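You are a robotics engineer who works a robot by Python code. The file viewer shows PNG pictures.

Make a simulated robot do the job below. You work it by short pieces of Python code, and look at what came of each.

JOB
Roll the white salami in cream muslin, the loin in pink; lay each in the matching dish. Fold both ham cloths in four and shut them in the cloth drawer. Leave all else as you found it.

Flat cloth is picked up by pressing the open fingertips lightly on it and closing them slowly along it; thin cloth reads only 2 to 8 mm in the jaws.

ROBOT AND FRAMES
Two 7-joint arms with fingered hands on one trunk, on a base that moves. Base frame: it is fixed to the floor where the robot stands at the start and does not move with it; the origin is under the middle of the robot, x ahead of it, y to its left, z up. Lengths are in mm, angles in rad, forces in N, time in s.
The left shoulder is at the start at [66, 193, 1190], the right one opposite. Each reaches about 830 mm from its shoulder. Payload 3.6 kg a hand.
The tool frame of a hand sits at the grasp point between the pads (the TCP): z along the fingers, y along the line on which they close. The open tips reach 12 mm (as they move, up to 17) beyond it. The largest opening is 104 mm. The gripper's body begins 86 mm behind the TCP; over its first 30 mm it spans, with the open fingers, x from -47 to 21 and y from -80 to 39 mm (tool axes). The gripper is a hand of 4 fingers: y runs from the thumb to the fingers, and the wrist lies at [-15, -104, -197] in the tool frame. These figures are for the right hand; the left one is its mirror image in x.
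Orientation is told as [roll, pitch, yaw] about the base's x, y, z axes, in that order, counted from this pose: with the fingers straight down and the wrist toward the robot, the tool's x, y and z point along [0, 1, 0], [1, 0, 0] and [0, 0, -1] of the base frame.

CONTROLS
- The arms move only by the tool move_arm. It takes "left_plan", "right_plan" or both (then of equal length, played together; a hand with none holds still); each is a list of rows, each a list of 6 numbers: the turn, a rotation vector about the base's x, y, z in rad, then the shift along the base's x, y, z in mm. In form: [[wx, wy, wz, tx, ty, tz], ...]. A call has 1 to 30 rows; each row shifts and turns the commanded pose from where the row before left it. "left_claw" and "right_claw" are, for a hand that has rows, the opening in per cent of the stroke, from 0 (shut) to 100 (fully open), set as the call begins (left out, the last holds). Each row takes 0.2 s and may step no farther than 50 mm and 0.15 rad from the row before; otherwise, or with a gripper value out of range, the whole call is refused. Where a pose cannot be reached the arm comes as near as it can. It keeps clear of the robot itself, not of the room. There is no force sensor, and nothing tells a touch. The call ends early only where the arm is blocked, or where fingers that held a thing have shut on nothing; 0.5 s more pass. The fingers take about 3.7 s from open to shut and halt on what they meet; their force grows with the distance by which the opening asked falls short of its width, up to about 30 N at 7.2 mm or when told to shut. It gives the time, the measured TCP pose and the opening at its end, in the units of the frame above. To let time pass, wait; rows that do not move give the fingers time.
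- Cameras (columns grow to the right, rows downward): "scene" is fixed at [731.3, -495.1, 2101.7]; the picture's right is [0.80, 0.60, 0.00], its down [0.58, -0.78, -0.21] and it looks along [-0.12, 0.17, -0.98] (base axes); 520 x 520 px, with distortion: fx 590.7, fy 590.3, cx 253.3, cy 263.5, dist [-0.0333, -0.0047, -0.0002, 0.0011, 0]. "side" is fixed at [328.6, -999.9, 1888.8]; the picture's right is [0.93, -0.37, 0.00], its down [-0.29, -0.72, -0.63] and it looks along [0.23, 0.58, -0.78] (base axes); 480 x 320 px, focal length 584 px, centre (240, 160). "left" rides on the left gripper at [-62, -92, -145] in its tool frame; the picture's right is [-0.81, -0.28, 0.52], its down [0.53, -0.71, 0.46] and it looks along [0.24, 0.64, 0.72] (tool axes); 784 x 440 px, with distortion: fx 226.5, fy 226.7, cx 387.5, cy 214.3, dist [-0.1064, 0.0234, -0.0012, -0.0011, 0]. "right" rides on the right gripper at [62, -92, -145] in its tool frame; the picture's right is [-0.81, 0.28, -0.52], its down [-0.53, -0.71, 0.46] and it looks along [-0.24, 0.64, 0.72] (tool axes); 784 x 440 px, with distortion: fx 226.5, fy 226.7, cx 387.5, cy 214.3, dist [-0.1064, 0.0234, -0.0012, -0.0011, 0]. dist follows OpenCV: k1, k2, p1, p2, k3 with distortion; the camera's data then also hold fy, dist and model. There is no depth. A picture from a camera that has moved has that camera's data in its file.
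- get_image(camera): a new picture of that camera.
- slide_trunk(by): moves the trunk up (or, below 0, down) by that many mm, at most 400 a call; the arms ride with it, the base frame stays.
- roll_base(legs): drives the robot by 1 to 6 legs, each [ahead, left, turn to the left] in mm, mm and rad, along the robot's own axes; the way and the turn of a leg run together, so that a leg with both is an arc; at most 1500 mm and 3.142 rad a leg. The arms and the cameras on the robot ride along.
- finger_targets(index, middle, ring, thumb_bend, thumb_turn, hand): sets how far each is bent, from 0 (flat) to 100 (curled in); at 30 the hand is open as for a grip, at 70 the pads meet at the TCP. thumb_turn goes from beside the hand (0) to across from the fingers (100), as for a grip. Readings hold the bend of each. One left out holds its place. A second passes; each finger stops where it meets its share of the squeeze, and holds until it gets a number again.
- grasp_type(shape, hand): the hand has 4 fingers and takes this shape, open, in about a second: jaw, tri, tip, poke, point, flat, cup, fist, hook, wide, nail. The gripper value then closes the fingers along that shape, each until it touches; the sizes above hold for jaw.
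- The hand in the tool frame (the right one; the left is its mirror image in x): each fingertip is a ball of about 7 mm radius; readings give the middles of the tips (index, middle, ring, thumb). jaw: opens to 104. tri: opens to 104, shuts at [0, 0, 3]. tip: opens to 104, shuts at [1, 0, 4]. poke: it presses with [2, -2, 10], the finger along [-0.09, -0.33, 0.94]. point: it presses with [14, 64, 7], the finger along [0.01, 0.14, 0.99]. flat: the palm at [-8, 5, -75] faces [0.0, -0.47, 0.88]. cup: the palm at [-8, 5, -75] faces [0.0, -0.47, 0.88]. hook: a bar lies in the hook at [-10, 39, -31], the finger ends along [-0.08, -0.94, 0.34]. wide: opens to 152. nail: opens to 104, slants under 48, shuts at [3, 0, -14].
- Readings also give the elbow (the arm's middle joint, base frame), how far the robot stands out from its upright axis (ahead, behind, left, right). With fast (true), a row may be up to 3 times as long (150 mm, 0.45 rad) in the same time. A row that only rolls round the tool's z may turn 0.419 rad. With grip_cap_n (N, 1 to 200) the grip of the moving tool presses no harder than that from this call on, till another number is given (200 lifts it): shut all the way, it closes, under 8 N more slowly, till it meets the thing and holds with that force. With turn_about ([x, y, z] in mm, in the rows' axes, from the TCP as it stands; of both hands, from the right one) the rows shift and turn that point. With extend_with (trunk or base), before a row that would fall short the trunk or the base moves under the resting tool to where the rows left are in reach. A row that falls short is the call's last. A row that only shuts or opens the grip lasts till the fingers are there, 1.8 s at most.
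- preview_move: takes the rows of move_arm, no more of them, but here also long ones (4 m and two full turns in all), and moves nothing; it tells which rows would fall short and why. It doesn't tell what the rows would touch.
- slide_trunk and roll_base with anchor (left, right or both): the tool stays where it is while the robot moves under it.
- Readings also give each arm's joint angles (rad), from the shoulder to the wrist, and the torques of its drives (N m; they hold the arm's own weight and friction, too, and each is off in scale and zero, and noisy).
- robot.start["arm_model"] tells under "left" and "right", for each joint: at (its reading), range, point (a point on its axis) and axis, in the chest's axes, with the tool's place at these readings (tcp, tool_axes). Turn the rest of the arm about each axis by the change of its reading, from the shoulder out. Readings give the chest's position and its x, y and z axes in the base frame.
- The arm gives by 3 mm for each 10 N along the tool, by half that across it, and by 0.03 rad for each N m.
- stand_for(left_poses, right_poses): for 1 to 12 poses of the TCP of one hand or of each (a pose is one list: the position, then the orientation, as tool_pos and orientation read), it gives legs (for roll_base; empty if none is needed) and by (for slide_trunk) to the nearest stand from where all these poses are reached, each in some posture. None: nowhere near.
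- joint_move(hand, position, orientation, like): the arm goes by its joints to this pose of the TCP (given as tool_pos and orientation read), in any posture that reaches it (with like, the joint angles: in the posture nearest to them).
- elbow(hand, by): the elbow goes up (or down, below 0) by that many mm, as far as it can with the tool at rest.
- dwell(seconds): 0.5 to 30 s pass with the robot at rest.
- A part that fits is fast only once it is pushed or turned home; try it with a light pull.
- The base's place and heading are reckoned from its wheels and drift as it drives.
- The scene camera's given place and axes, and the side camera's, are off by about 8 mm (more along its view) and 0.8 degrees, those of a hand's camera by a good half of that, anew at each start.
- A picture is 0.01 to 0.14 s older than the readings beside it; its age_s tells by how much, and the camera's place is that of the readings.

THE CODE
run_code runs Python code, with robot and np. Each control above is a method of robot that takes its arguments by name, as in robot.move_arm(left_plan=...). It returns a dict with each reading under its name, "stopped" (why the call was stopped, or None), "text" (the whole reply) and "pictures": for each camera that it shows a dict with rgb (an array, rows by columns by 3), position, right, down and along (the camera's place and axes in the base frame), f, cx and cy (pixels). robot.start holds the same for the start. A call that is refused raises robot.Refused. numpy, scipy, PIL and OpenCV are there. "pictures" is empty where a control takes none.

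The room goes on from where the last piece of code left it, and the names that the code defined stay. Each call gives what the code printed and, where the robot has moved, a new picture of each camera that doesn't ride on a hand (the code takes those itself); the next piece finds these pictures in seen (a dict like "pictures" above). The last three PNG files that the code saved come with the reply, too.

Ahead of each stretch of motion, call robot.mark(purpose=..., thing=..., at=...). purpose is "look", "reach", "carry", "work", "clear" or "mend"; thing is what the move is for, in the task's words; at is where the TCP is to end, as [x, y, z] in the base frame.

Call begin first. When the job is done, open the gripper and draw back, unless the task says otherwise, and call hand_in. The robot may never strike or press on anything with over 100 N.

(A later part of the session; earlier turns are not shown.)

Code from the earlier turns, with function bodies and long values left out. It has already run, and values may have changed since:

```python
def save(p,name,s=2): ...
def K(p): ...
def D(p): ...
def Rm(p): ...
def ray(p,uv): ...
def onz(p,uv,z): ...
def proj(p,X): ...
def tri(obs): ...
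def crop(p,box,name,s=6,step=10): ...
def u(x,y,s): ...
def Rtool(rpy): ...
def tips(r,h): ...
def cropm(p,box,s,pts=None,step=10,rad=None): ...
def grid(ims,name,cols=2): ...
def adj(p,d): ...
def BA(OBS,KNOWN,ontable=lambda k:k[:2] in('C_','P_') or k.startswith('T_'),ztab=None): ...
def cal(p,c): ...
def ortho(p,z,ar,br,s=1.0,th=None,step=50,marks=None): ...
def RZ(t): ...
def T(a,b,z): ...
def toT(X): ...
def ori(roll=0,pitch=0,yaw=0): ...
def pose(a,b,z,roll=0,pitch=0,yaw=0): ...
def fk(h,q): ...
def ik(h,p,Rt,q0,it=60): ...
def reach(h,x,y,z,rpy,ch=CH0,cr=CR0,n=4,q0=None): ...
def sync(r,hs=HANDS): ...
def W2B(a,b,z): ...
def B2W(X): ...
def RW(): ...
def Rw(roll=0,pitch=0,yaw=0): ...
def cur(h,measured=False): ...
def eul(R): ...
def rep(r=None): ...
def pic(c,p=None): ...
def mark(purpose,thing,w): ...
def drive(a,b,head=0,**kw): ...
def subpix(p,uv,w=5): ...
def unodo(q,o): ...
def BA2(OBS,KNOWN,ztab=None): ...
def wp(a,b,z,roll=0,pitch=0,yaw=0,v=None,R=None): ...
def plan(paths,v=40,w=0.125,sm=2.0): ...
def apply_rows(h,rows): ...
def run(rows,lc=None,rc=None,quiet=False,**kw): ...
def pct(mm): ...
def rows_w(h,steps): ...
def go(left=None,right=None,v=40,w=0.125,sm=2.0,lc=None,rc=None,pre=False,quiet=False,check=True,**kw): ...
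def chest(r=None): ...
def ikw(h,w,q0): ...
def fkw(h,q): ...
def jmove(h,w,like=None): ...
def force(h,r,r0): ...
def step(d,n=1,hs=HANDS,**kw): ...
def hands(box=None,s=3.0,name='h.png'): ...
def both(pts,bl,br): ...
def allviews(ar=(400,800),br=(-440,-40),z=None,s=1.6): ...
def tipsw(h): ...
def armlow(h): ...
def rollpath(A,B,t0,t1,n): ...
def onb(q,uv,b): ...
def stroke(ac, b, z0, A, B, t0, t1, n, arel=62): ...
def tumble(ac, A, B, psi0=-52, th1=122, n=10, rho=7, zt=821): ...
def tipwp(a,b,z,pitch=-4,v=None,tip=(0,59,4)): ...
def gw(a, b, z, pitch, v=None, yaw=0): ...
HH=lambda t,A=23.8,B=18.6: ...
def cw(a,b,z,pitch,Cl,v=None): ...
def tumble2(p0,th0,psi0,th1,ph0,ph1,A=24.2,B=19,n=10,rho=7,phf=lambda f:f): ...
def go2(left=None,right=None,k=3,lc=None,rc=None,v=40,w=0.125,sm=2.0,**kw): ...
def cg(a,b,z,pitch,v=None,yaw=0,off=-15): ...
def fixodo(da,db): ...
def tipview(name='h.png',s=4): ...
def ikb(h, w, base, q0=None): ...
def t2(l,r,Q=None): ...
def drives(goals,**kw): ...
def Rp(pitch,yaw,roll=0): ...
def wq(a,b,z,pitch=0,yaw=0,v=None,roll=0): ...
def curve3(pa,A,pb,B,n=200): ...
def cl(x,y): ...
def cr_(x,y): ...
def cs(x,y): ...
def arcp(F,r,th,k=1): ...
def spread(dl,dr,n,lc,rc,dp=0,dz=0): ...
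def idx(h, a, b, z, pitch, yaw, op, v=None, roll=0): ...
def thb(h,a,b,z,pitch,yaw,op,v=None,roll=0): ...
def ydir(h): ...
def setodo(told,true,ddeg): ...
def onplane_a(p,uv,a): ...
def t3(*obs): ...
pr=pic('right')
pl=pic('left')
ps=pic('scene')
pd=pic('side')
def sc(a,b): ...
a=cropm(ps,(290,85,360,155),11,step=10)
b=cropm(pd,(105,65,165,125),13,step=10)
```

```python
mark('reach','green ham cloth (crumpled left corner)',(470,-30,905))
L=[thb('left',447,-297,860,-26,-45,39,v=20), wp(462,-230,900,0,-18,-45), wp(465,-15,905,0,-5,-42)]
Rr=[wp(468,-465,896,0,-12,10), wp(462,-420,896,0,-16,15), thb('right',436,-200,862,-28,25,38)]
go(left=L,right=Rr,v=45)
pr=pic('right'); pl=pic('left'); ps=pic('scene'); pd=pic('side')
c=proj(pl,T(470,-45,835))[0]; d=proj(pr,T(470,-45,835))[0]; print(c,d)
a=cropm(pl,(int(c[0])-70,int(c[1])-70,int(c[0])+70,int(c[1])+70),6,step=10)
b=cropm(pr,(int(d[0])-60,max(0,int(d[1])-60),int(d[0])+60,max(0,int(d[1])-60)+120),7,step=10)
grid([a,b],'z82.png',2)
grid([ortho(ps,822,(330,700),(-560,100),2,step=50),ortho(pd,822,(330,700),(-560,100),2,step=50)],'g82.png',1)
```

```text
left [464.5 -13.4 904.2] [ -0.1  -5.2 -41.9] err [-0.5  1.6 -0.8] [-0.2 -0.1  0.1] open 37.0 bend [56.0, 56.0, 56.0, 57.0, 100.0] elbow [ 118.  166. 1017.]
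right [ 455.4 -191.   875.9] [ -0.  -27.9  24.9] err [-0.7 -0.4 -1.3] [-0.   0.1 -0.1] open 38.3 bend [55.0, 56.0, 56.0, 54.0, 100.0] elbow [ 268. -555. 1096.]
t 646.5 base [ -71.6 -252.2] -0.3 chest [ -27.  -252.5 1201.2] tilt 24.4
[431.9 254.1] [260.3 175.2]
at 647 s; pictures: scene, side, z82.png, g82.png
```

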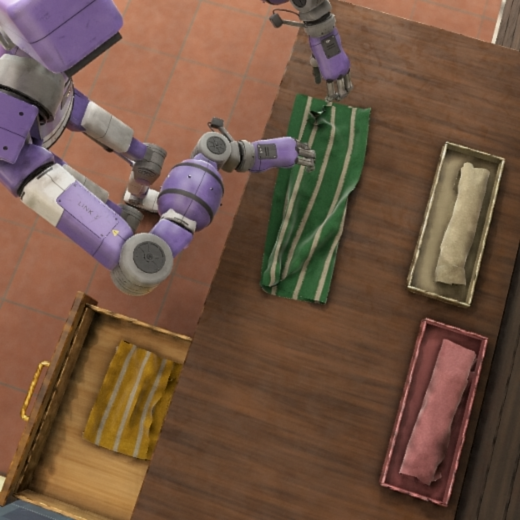

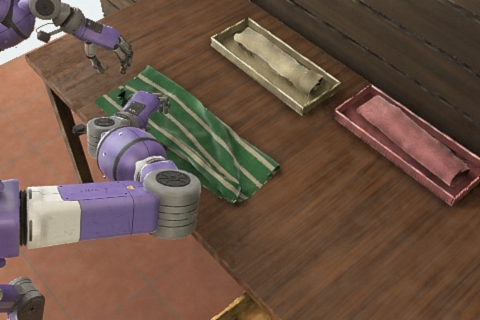

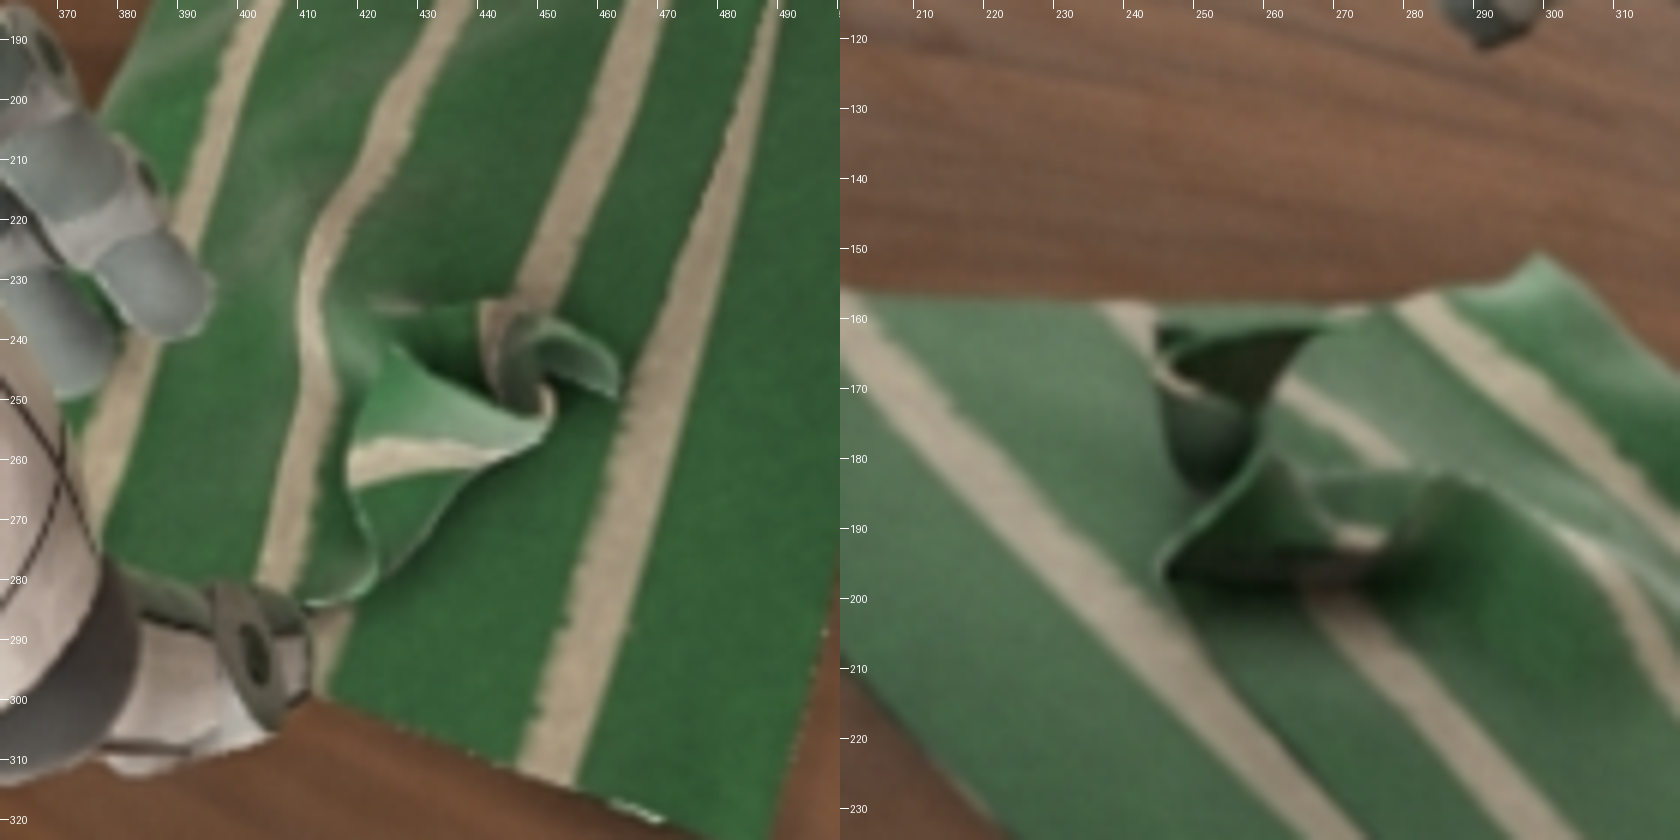

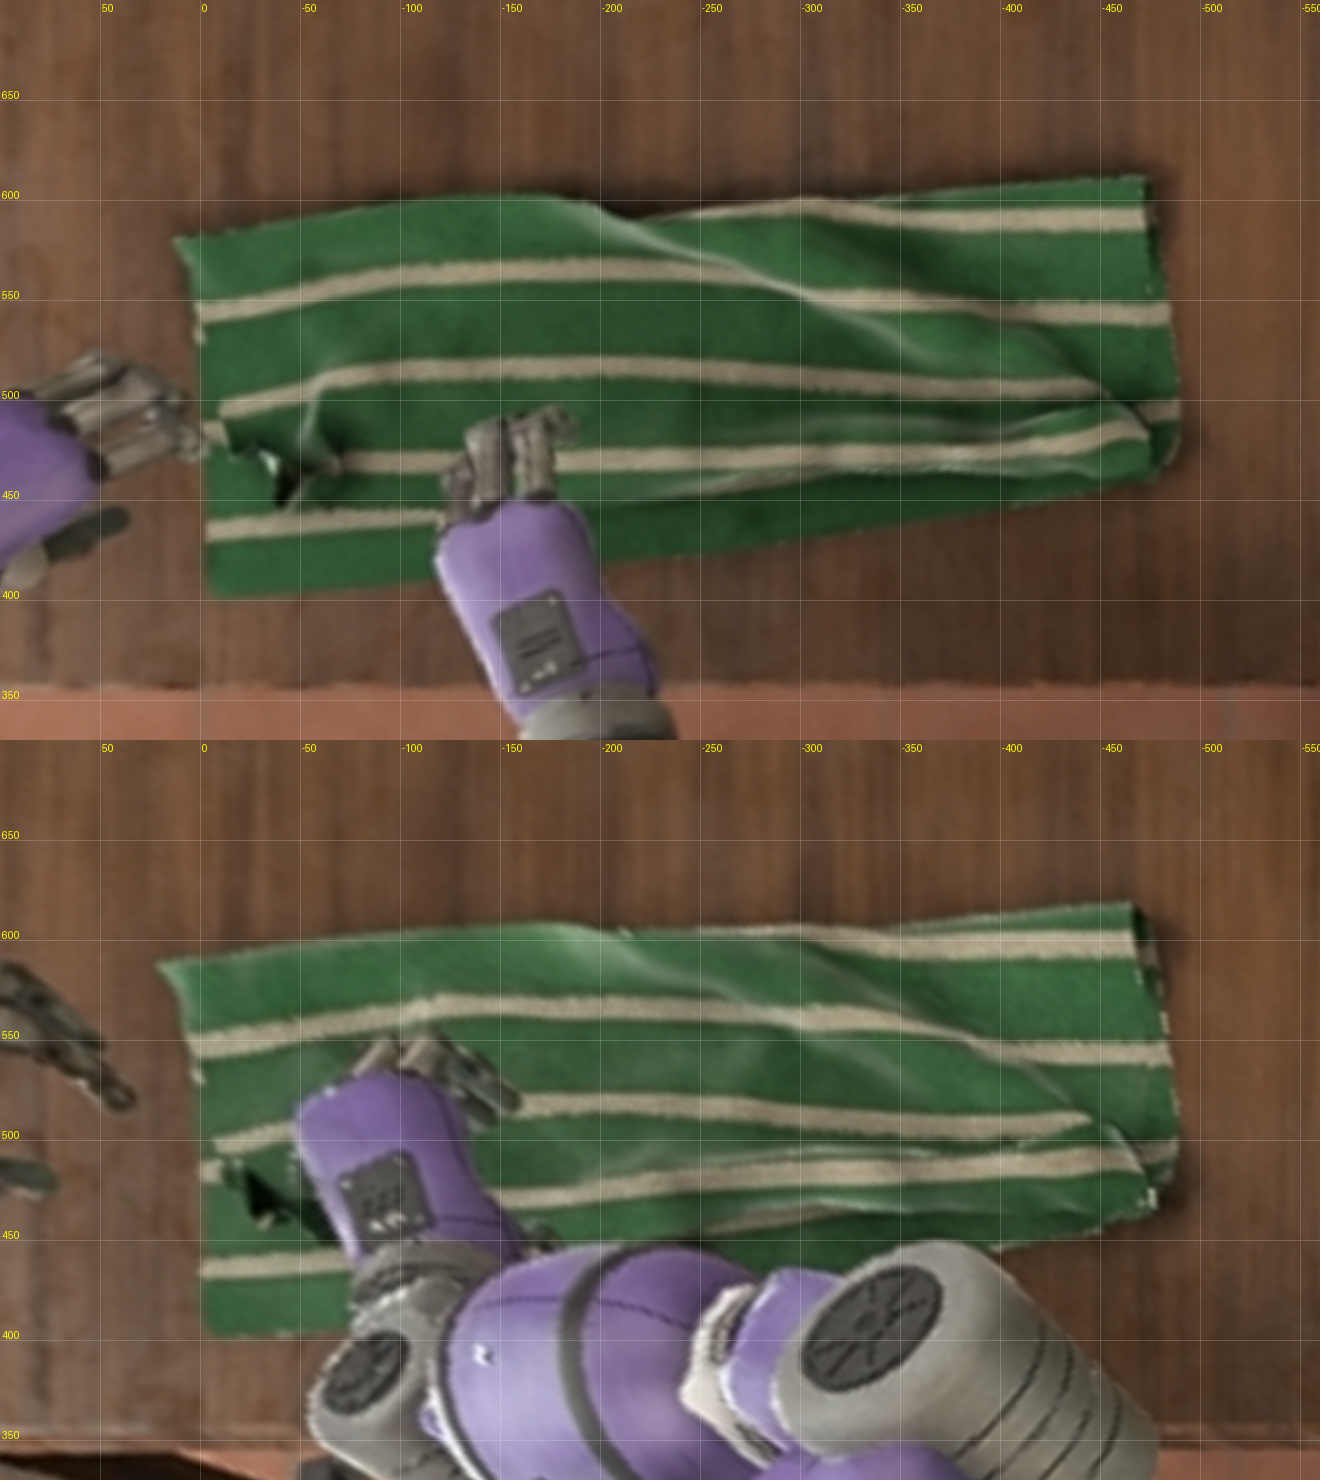

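```python
mark('work','green ham cloth (smooth the left corner)',(420,15,840))
L=[idx('left',468,-70,885,8,-60,42), idx('left',464,-96,870,12,-63,42,v=25), idx('left',464,-96,832.5,12,-63,42,v=12)]
Rr=[thb('right',460,-212,856,-28,4,38), thb('right',461,-215,840,-28,2,38), thb('right',461,-215,829,-28,2,38)]
go(left=L,right=Rr,lc=42,v=30)
go(left=[idx('left',447,-54,832.5,12,-63,42,v=10)])
print(tipsw('left'))
pr=pic('right'); pl=pic('left'); ps=pic('scene')
c=proj(pl,T(460,-35,835))[0]; d=proj(pr,T(460,-35,835))[0]; print(c,d)
a=cropm(pl,(int(c[0])-80,int(c[1])-80,int(c[0])+80,int(c[1])+80),5.2,step=10)
b=cropm(pr,(int(d[0])-60,max(0,int(d[1])-60),int(d[0])+60,max(0,int(d[1])-60)+120),7,step=10)
grid([a,b],'z83.png',2)
```

```text
left [456.6 -67.8 841.4] [  0.   11.9 -63. ] err [-0.3  1.1 -1. ] [-0.1 -0.   0. ] open 41.3 bend [53.0, 53.0, 53.0, 54.0, 100.0] elbow [ 181.  112. 1011.]
right [ 482.1 -214.2  844.1] [  0.2 -27.9   2.1] err [-1.1  0.  -0.1] [0.1 0.1 0.2] open 37.3 bend [55.0, 56.0, 56.0, 56.0, 100.0] elbow [ 265. -510. 1057.]
t 649.0 base [ -71.6 -252.2] -0.3 chest [ -27.3 -252.7 1200.8] tilt 24.4
left [440.  -25.  841.2] [  0.   11.8 -63. ] err [ 0.1  1.9 -1.2] [-0.2 -0.1  0. ] open 41.6 bend [53.0, 53.0, 53.0, 54.0, 100.0] elbow [ 158.  140. 1017.]
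right [ 482.7 -214.1  844.9] [  0.3 -27.9   2. ] err [-0.5  0.2  0.7] [0.2 0.1 0.2] open 36.7 bend [55.0, 56.0, 56.0, 56.0, 100.0] elbow [ 266. -510. 1057.]
t 650.9 base [ -71.6 -252.2] -0.3 chest [ -27.2 -252.7 1200.8] tilt 24.4
[[447.6 -51.8 831.2]
 [462.9 -44.4 831.7]
 [476.8 -38.2 835.1]
 [426.    2.  844.1]]
[369.5 247.3] [115.2 120.1]
at 651 s; pictures: scene, side, z83.png
```

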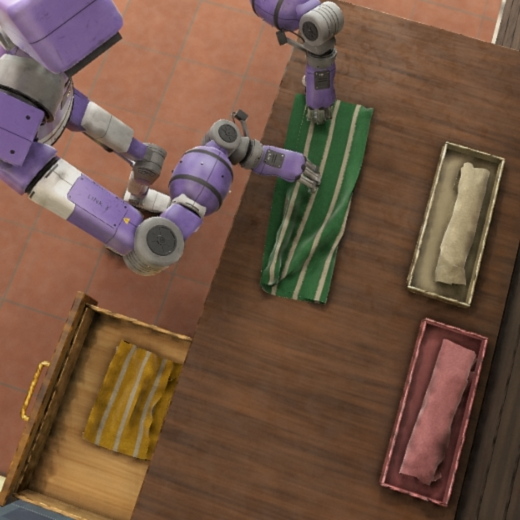

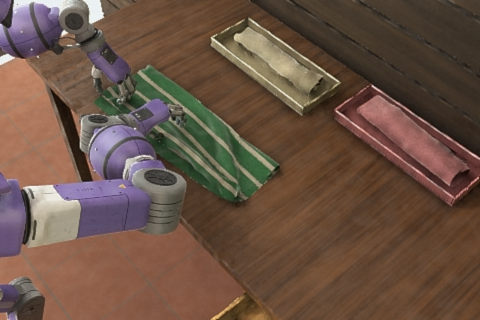

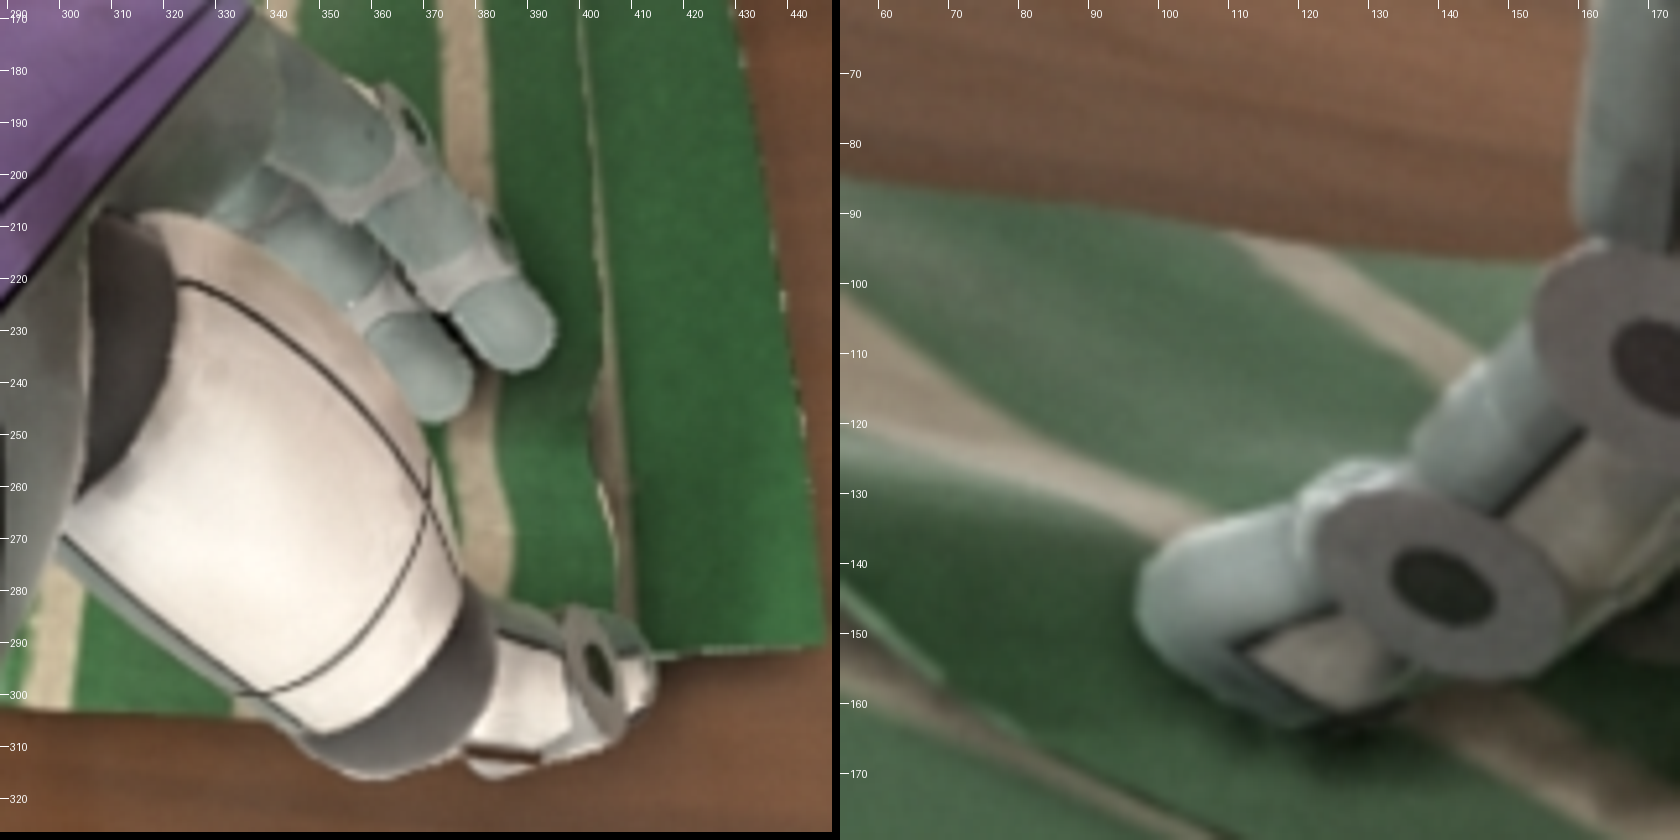

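```python
go(left=[idx('left',437,-12,831.5,12,-63,42,v=10), idx('left',436,2,834,12,-63,42,v=10), idx('left',440,14,875,8,-63,42,v=20)])
pr=pic('right'); pl=pic('left'); ps=pic('scene'); pd=pic('side')
c=proj(pl,T(460,-35,835))[0]; d=proj(pr,T(460,-35,835))[0]; print(c,d)
a=cropm(pl,(int(c[0])-80,int(c[1])-80,int(c[0])+80,int(c[1])+80),5.2,step=10)
b=cropm(pr,(int(d[0])-60,max(0,int(d[1])-60),int(d[0])+60,max(0,int(d[1])-60)+120),7,step=10)
grid([a,b],'z84.png',2)
grid([ortho(ps,822,(330,700),(-560,100),2,step=50),ortho(pd,822,(330,700),(-560,100),2,step=50)],'g84.png',1)
```

```text
left [433.1  43.4 882.1] [ -0.1   8.  -63. ] err [ 0.4  1.8 -0.9] [-0.   0.1  0. ] open 41.6 bend [53.0, 53.0, 53.0, 54.0, 100.0] elbow [ 133.  176. 1042.]
right [ 483.1 -214.2  845.1] [  0.3 -28.    2. ] err [-0.1  0.   0.9] [ 0.3 -0.   0.2] open 37.8 bend [55.0, 56.0, 56.0, 55.0, 100.0] elbow [ 266. -510. 1057.]
t 653.5 base [ -71.6 -252.2] -0.3 chest [ -27.2 -252.7 1200.8] tilt 24.4
[389.7 197.7] [114.6 120.8]
at 653 s; pictures: scene, side, z84.png, g84.png
```

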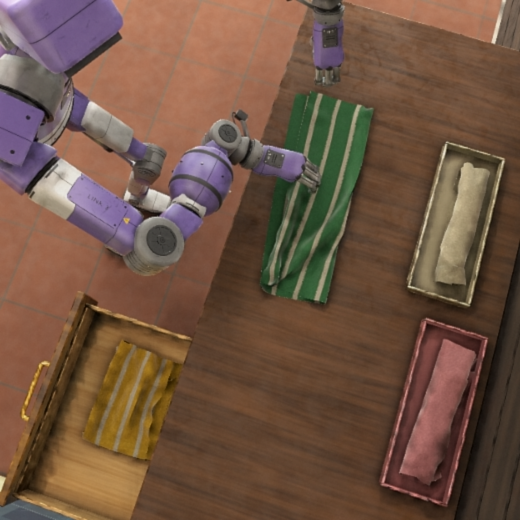

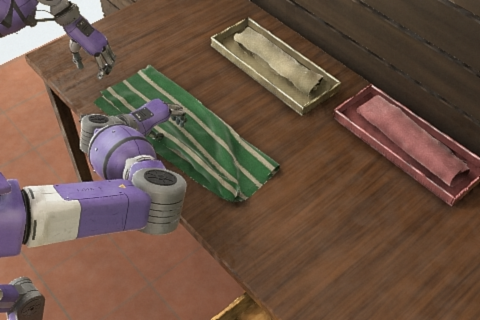

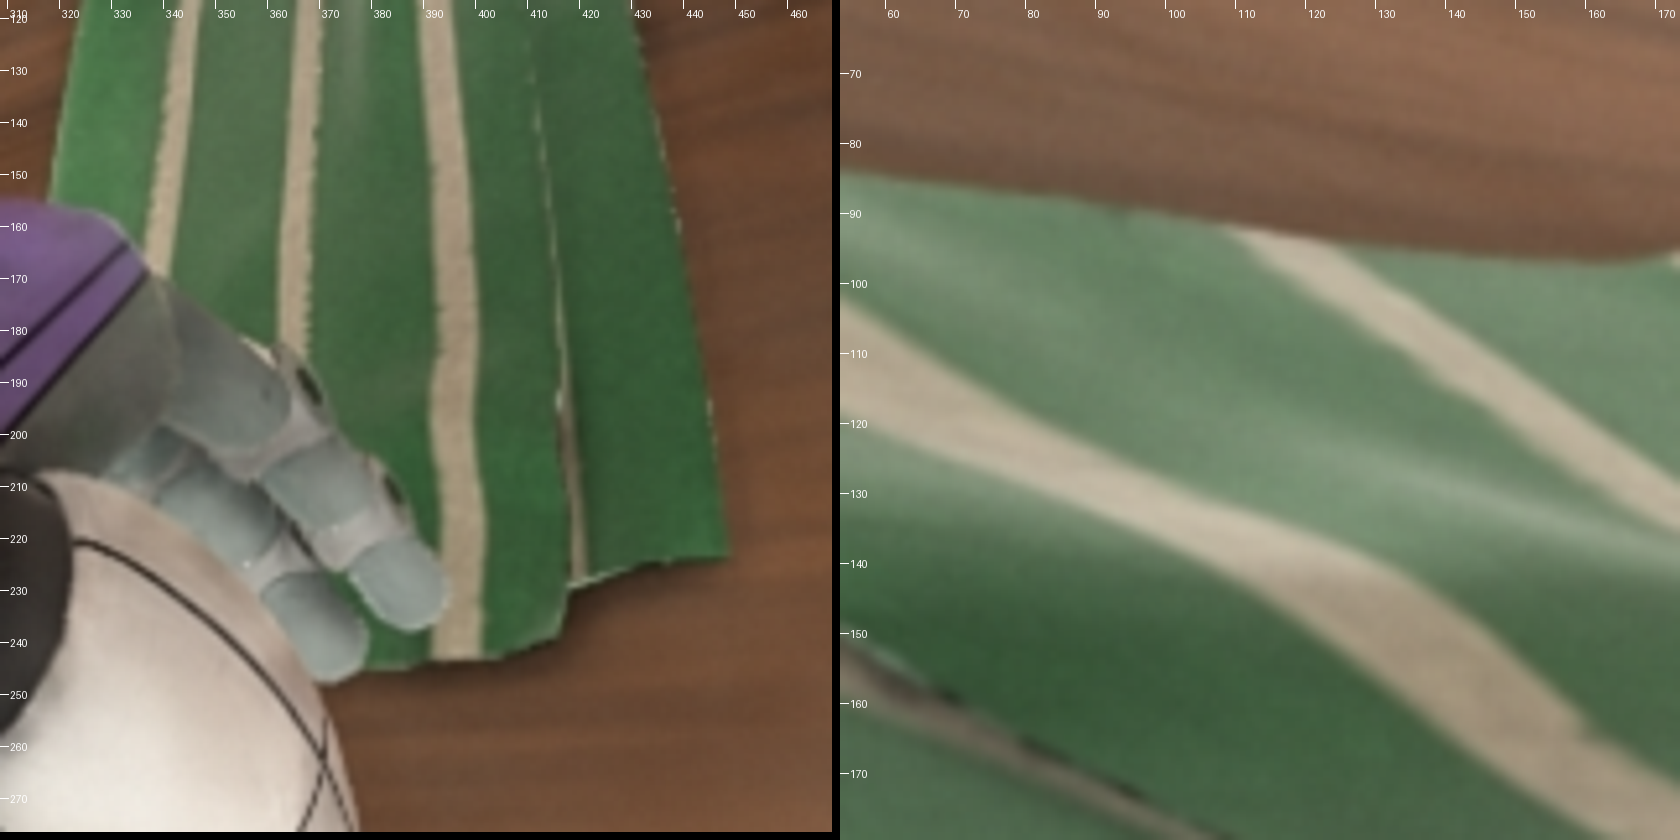

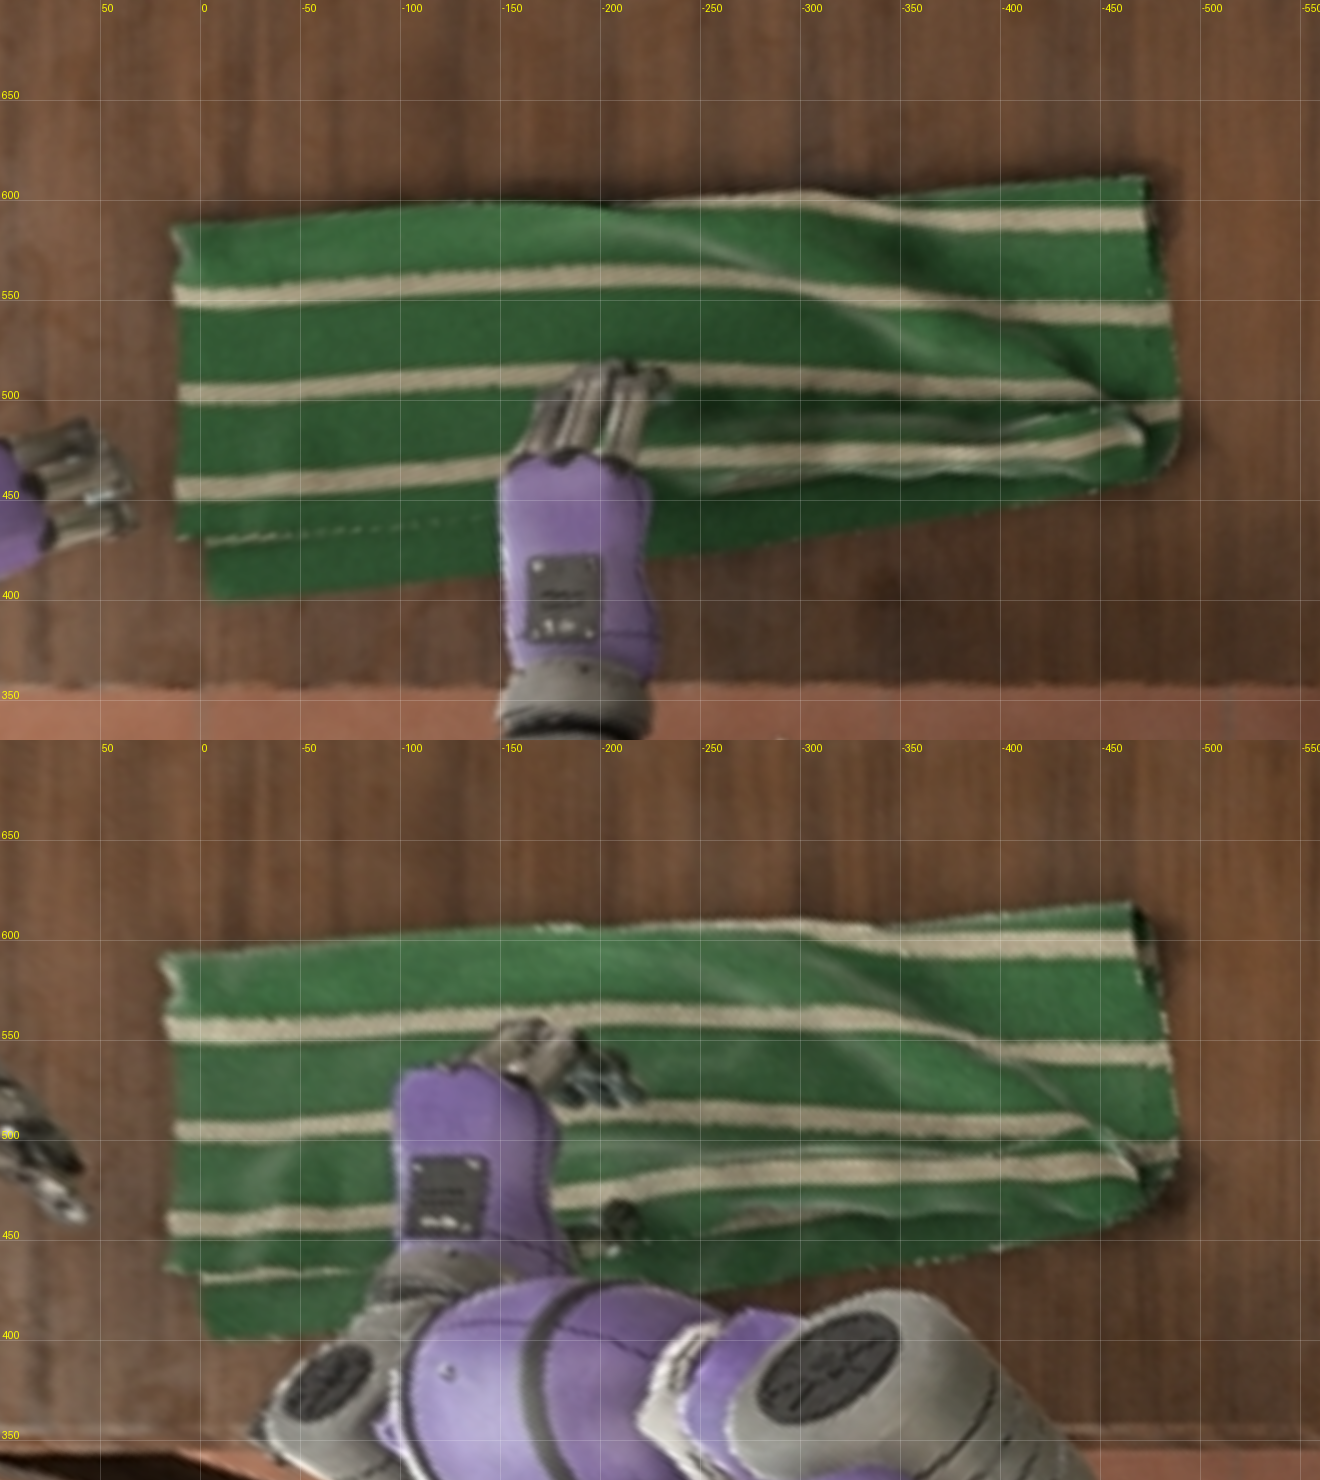

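```python
mark('work','green ham cloth (smooth the right half)',(470,-500,842))
L=[wp(440,20,884,0,4,-58), wp(462,-80,882,0,-14,-30), thb('left',456,-165,852,-28,-8,42), thb('left',456,-165,829,-28,-8,42,v=12)]
Rr=[thb('right',461,-218,862,-26,4,38,v=20), wp(470,-280,884,0,-8,42), idx('right',460,-262,862,12,80,42), idx('right',460,-262,833,12,80,42,v=12)]
go(left=L,right=Rr,rc=42,v=35,w=0.14)
go(right=[idx('right',462,-350,832.5,12,80,42,v=14)])
print(tipsw('right'))
pr=pic('right'); pl=pic('left'); ps=pic('scene')
a=cropm(pr,(300,120,500,340),4,step=10)
grid([a,ortho(ps,822,(380,650),(-560,-150),2.2,step=50)],'z85.png',2)
```

```text
left [ 480.  -167.2  846.2] [ -0.1 -28.2  -8.1] err [0.2 1.1 1. ] [-0.1 -0.2 -0.1] open 41.6 bend [53.0, 53.0, 53.0, 54.0, 100.0] elbow [ 52.   3. 892.]
right [ 459.6 -289.8  842.4] [ 0.2 11.9 80.2] err [-1.6  0.2 -0.5] [0.1 0.2 0.2] open 42.9 bend [53.0, 53.0, 53.0, 54.0, 100.0] elbow [ 288. -543. 1184.]
t 657.4 base [ -71.7 -252.2] -0.3 chest [ -27.6 -252.6 1201.8] tilt 24.3
left [ 480.8 -167.6  846.6] [ -0.1 -28.4  -8.1] err [0.9 0.8 1.4] [-0.2 -0.4 -0.1] open 42.7 bend [53.0, 53.0, 53.0, 54.0, 100.0] elbow [ 52.   3. 892.]
right [ 461.8 -378.6  841. ] [ 0.2 11.9 80.2] err [-1.4 -0.6 -1.4] [0.1 0.2 0.2] open 42.4 bend [53.0, 53.0, 53.0, 54.0, 100.0] elbow [ 261. -602. 1180.]
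t 659.6 base [ -71.6 -252.2] -0.3 chest [ -27.4 -252.7 1201.4] tilt 24.3
[[ 460.4 -351.   831.6]
 [ 477.  -353.5  830.6]
 [ 493.3 -354.7  835.1]
 [ 456.4 -408.2  844.5]]
at 660 s; pictures: scene, side, z85.png
```

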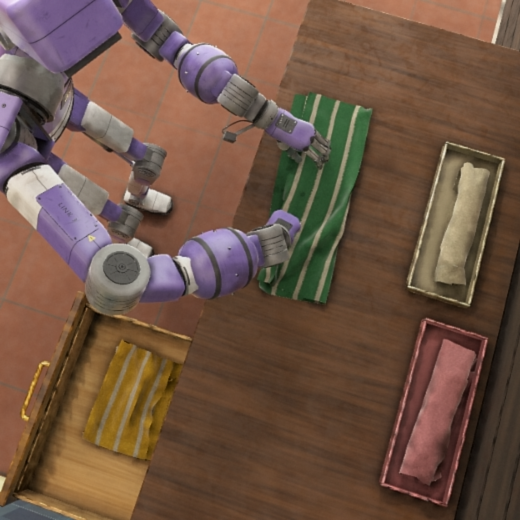

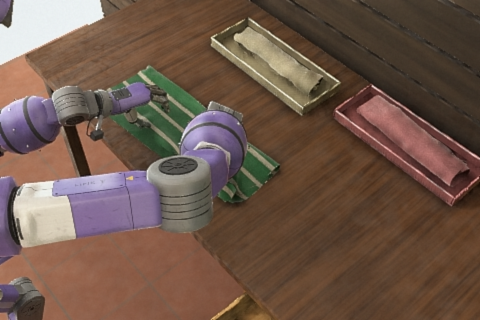

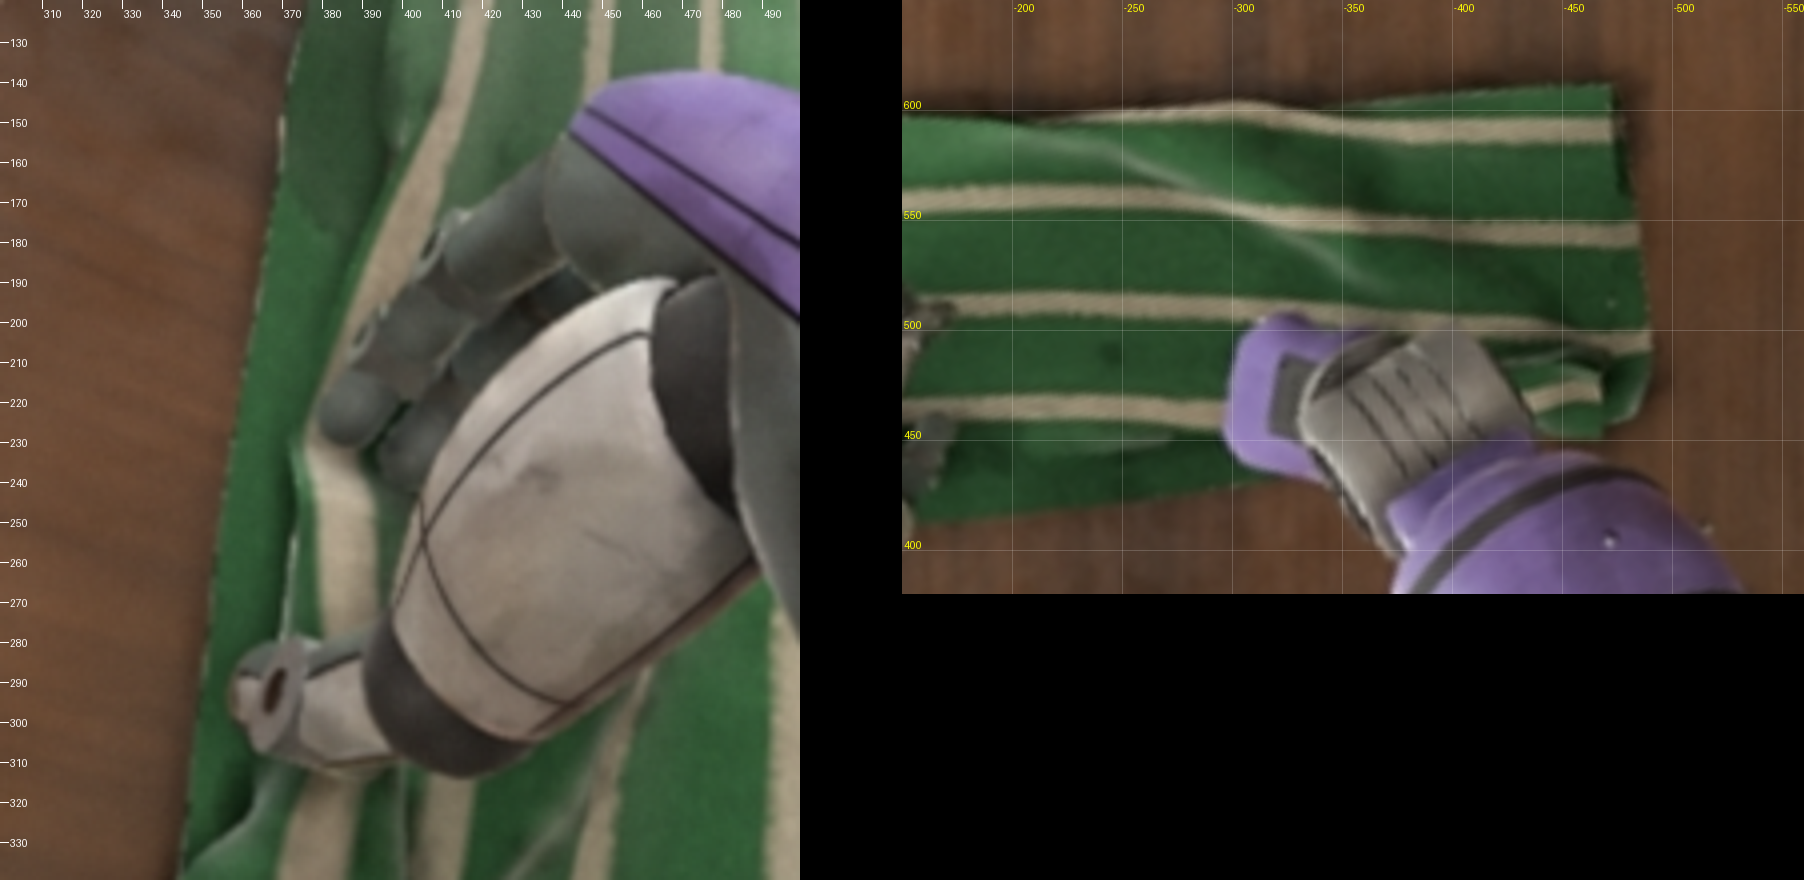

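```python
go(right=[idx('right',468,-350,835.5,12,80,42,v=6), idx('right',496,-350,837,12,80,42,v=8), idx('right',500,-350,866,10,80,42,v=15)])
pr=pic('right'); pl=pic('left'); ps=pic('scene')
a=cropm(pr,(260,120,460,380),3.4,step=10)
grid([a,ortho(ps,822,(380,650),(-560,-150),2.2,step=50)],'z86.png',2)
save(pl,'l86.png',2)
```

```text
left [ 480.7 -167.5  846.6] [ -0.1 -28.4  -8.1] err [0.9 0.9 1.4] [-0.2 -0.4 -0.1] open 44.3 bend [53.0, 53.0, 53.0, 52.0, 100.0] elbow [ 52.   3. 891.]
right [ 500.  -378.4  874.2] [ 0.3  9.8 80.2] err [-1.1 -0.1 -0.7] [0.2 0.2 0.2] open 42.4 bend [53.0, 53.0, 53.0, 54.0, 100.0] elbow [ 269. -588. 1182.]
t 661.9 base [ -71.6 -252.2] -0.3 chest [ -27.1 -252.8 1200.9] tilt 24.4
at 662 s; pictures: scene, side, z86.png, l86.png
```

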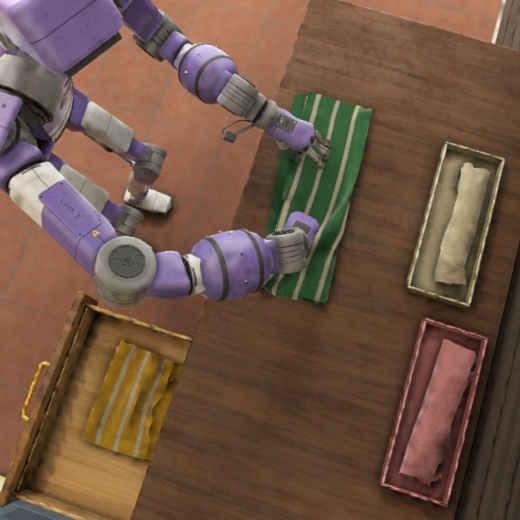

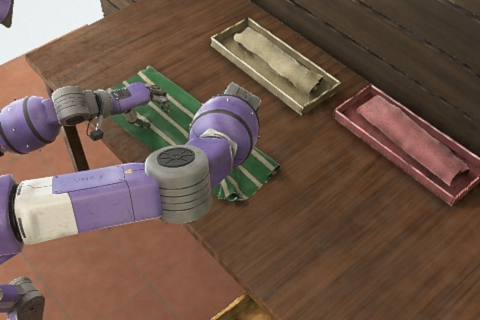

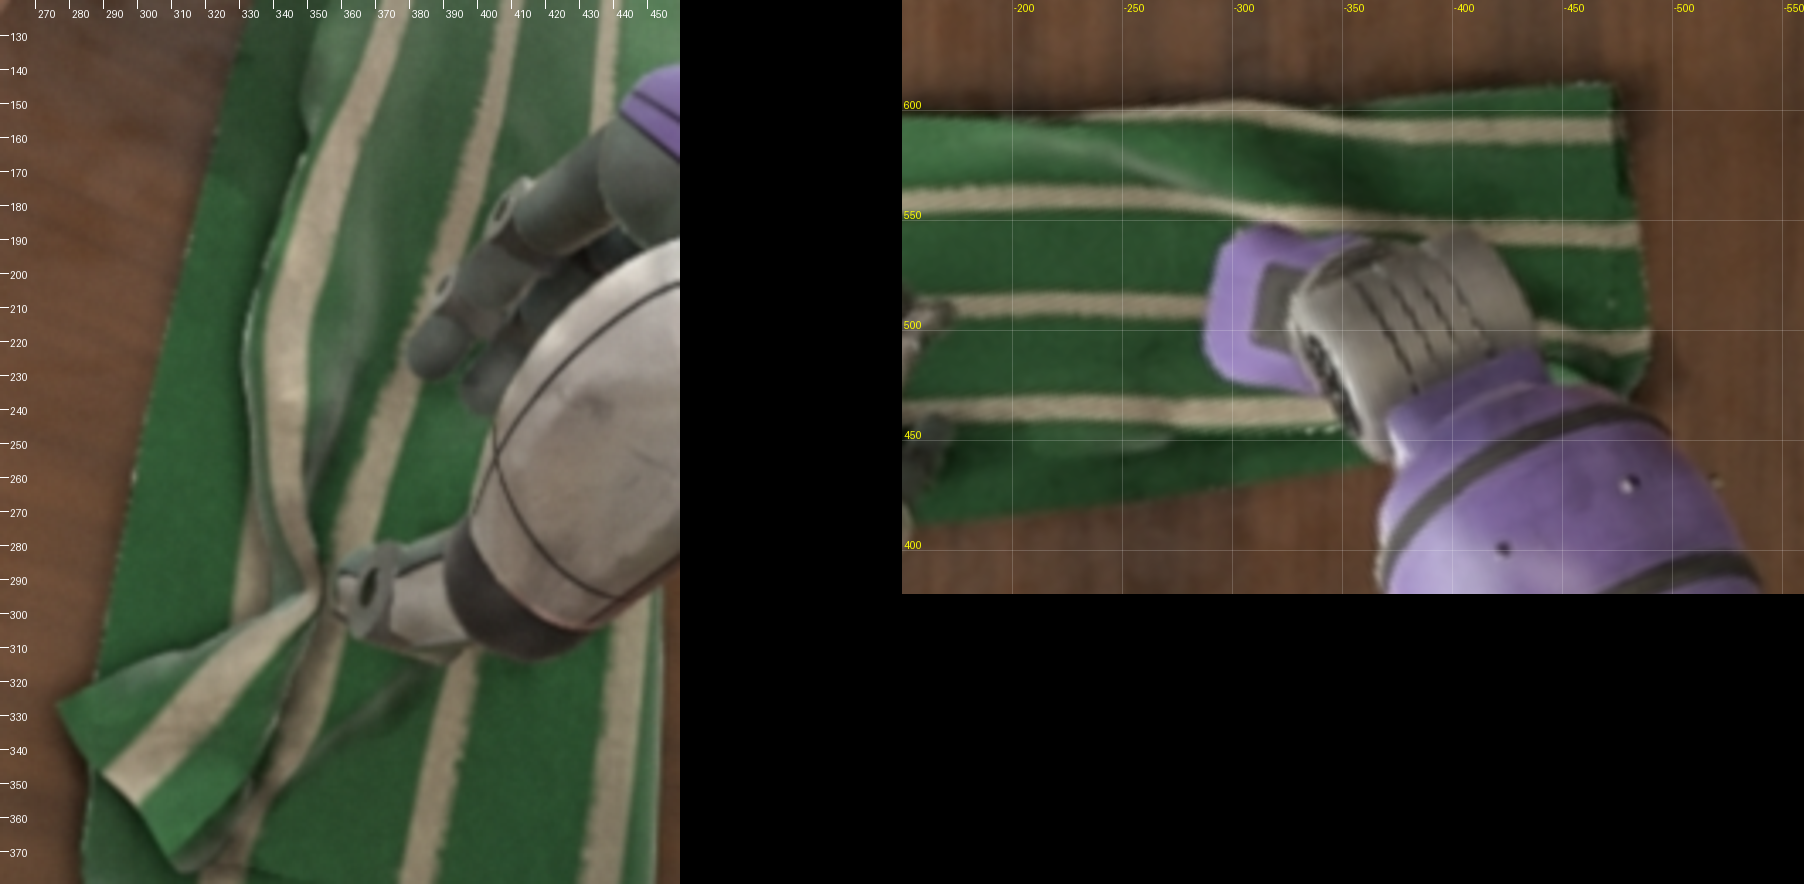

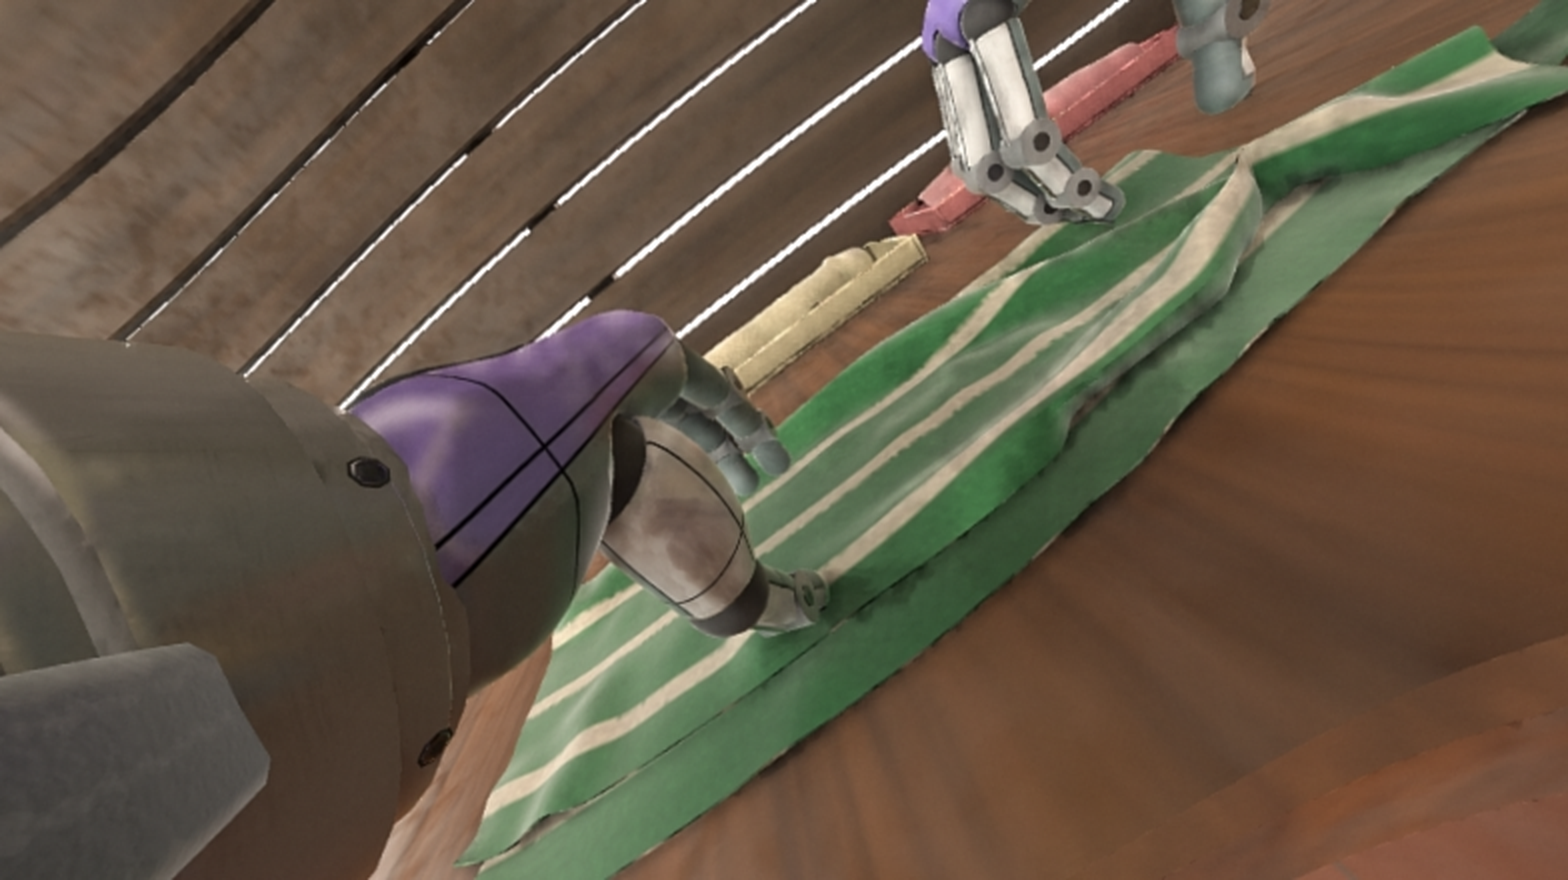

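```python
print([ (j['range']) for j in robot.start['arm_model']['right']['joints']] if 'joints' in robot.start['arm_model']['right'] else robot.start['arm_model']['right'].keys())
def chk(seq,base,q=None):
    for w in seq:
        q,ep,er,P=ikb('right',w,base,q)
        print(np.round(w[0]),'err',round(ep,1),round(float(er),3),'q',np.round(q,2),'elbow',np.round(P[3]),'wrist',np.round(P[5]))
    return q
print('lift')
q=chk([wp(517,-238,832,0,2,94),wp(517,-238,930,0,-5,94),wp(510,-238,1060,0,-20,94)],(-72,-252,0))
for base in [(-236,-500,0),(-200,-540,0),(-236,-600,0)]:
    print(base)
    chk([wp(345,base[1]+10,1060,0,-20,92),wp(245,-580,1030,0,-20,90),wp(245,-590,910,0,-20,90),wp(245,-720,905,0,-25,90),wp(245,-820,830,0,-30,90),wp(245,-905,745,0,-30,88)],base,q)
```

```text
dict_keys(['at', 'range', 'point', 'axis', 'slides', 'tcp', 'tool_axes'])
lift
[ 517. -238.  832.] err 0.2 0.0 q [ 1.8  0.1 -1.8  0.7  2.2 -1.  -1.3] elbow [ 296. -464. 1122.] wrist [ 539. -334. 1033.]
[ 517. -238.  930.] err 0.0 0.0 q [ 2.   0.3 -1.7  0.9  2.3 -1.1 -1.2] elbow [ 297. -506. 1167.] wrist [ 540. -358. 1117.]
[ 510. -238. 1060.] err 0.0 0.0 q [ 2.   0.4 -1.6  1.1  2.5 -1.1 -1.2] elbow [ 287. -548. 1200.] wrist [ 537. -402. 1210.]
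(-236, -500, 0)
[ 345. -490. 1060.] err 0.0 0.0 q [ 2.1  0.5 -1.6  1.1  2.5 -1.1 -1.2] elbow [ 119. -806. 1201.] wrist [ 366. -655. 1210.]
[ 245. -580. 1030.] err 0.1 0.0 q [ 2.   0.9 -1.6  1.7  2.4 -0.9 -1.1] elbow [  35. -927. 1191.] wrist [ 260. -746. 1180.]
[ 245. -590.  910.] err 0.0 0.0 q [ 1.8  0.9 -1.6  1.6  2.4 -0.8 -1.4] elbow [  35. -920. 1137.] wrist [ 260. -756. 1060.]
[ 245. -720.  905.] err 0.0 0.0 q [ 1.6  1.1 -1.5  1.4  2.6 -1.2 -1.7] elbow [ -10. -953. 1130.] wrist [ 260. -898. 1040.]
[ 245. -820.  830.] err 0.1 0.0 q [ 1.5  0.9 -1.5  0.6  2.8 -1.6 -2.1] elbow [  21. -912. 1079.] wrist [  260. -1009.   949.]
[ 245. -905.  745.] err 68.4 0.039 q [ 1.4  0.7 -1.4  0.1  2.6 -1.9 -2.3] elbow [  39. -866. 1040.] wrist [  213. -1054.   906.]
(-200, -540, 0)
[ 345. -530. 1060.] err 0.2 0.0 q [ 2.1  0.6 -1.6  1.4  2.5 -1.  -1.1] elbow [ 141. -877. 1204.] wrist [ 366. -695. 1210.]
[ 245. -580. 1030.] err 0.0 0.0 q [ 2.1  0.9 -1.7  1.9  2.3 -0.8 -1. ] elbow [  73. -965. 1199.] wrist [ 260. -746. 1180.]
[ 245. -590.  910.] err 0.0 0.0 q [ 1.8  0.9 -1.7  1.8  2.3 -0.7 -1.2] elbow [  72. -960. 1141.] wrist [ 260. -756. 1060.]
[ 245. -720.  905.] err 0.0 0.0 q [ 1.6  1.1 -1.5  1.6  2.6 -1.  -1.6] elbow [    8. -1005.  1133.] wrist [ 260. -898. 1040.]
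[ 245. -820.  830.] err 0.1 0.0 q [ 1.4  1.1 -1.5  1.1  2.8 -1.3 -2. ] elbow [  11. -992. 1096.] wrist [  260. -1009.   949.]
[ 245. -905.  745.] err 22.2 0.012 q [ 1.3  0.8 -1.4  0.5  2.8 -1.6 -2.3] elbow [  36. -946. 1041.] wrist [  237. -1079.   881.]
(-236, -600, 0)
[ 345. -590. 1060.] err 0.0 0.0 q [ 2.1  0.5 -1.6  1.1  2.5 -1.1 -1.2] elbow [ 119. -906. 1201.] wrist [ 366. -755. 1210.]
[ 245. -580. 1030.] err 0.1 0.0 q [ 2.1  0.7 -1.7  1.7  2.3 -0.7 -0.9] elbow [  83. -973. 1202.] wrist [ 260. -746. 1180.]
[ 245. -590.  910.] err 0.0 0.0 q [ 1.8  0.7 -1.7  1.6  2.3 -0.6 -1.2] elbow [  80. -969. 1135.] wrist [ 260. -756. 1060.]
[ 245. -720.  905.] err 0.0 0.0 q [ 1.6  1.  -1.5  1.5  2.5 -0.9 -1.5] elbow [   16. -1032.  1119.] wrist [ 260. -898. 1040.]
[ 245. -820.  830.] err 0.1 0.0 q [ 1.4  0.9 -1.4  1.1  2.7 -1.2 -1.9] elbow [    3. -1027.  1080.] wrist [  260. -1009.   949.]
[ 245. -905.  745.] err 16.7 0.006 q [ 1.3  0.7 -1.4  0.4  2.7 -1.6 -2.2] elbow [  24. -977. 1033.] wrist [  241. -1086.   875.]
at 662 s; pictures: none, as the robot has not moved
```

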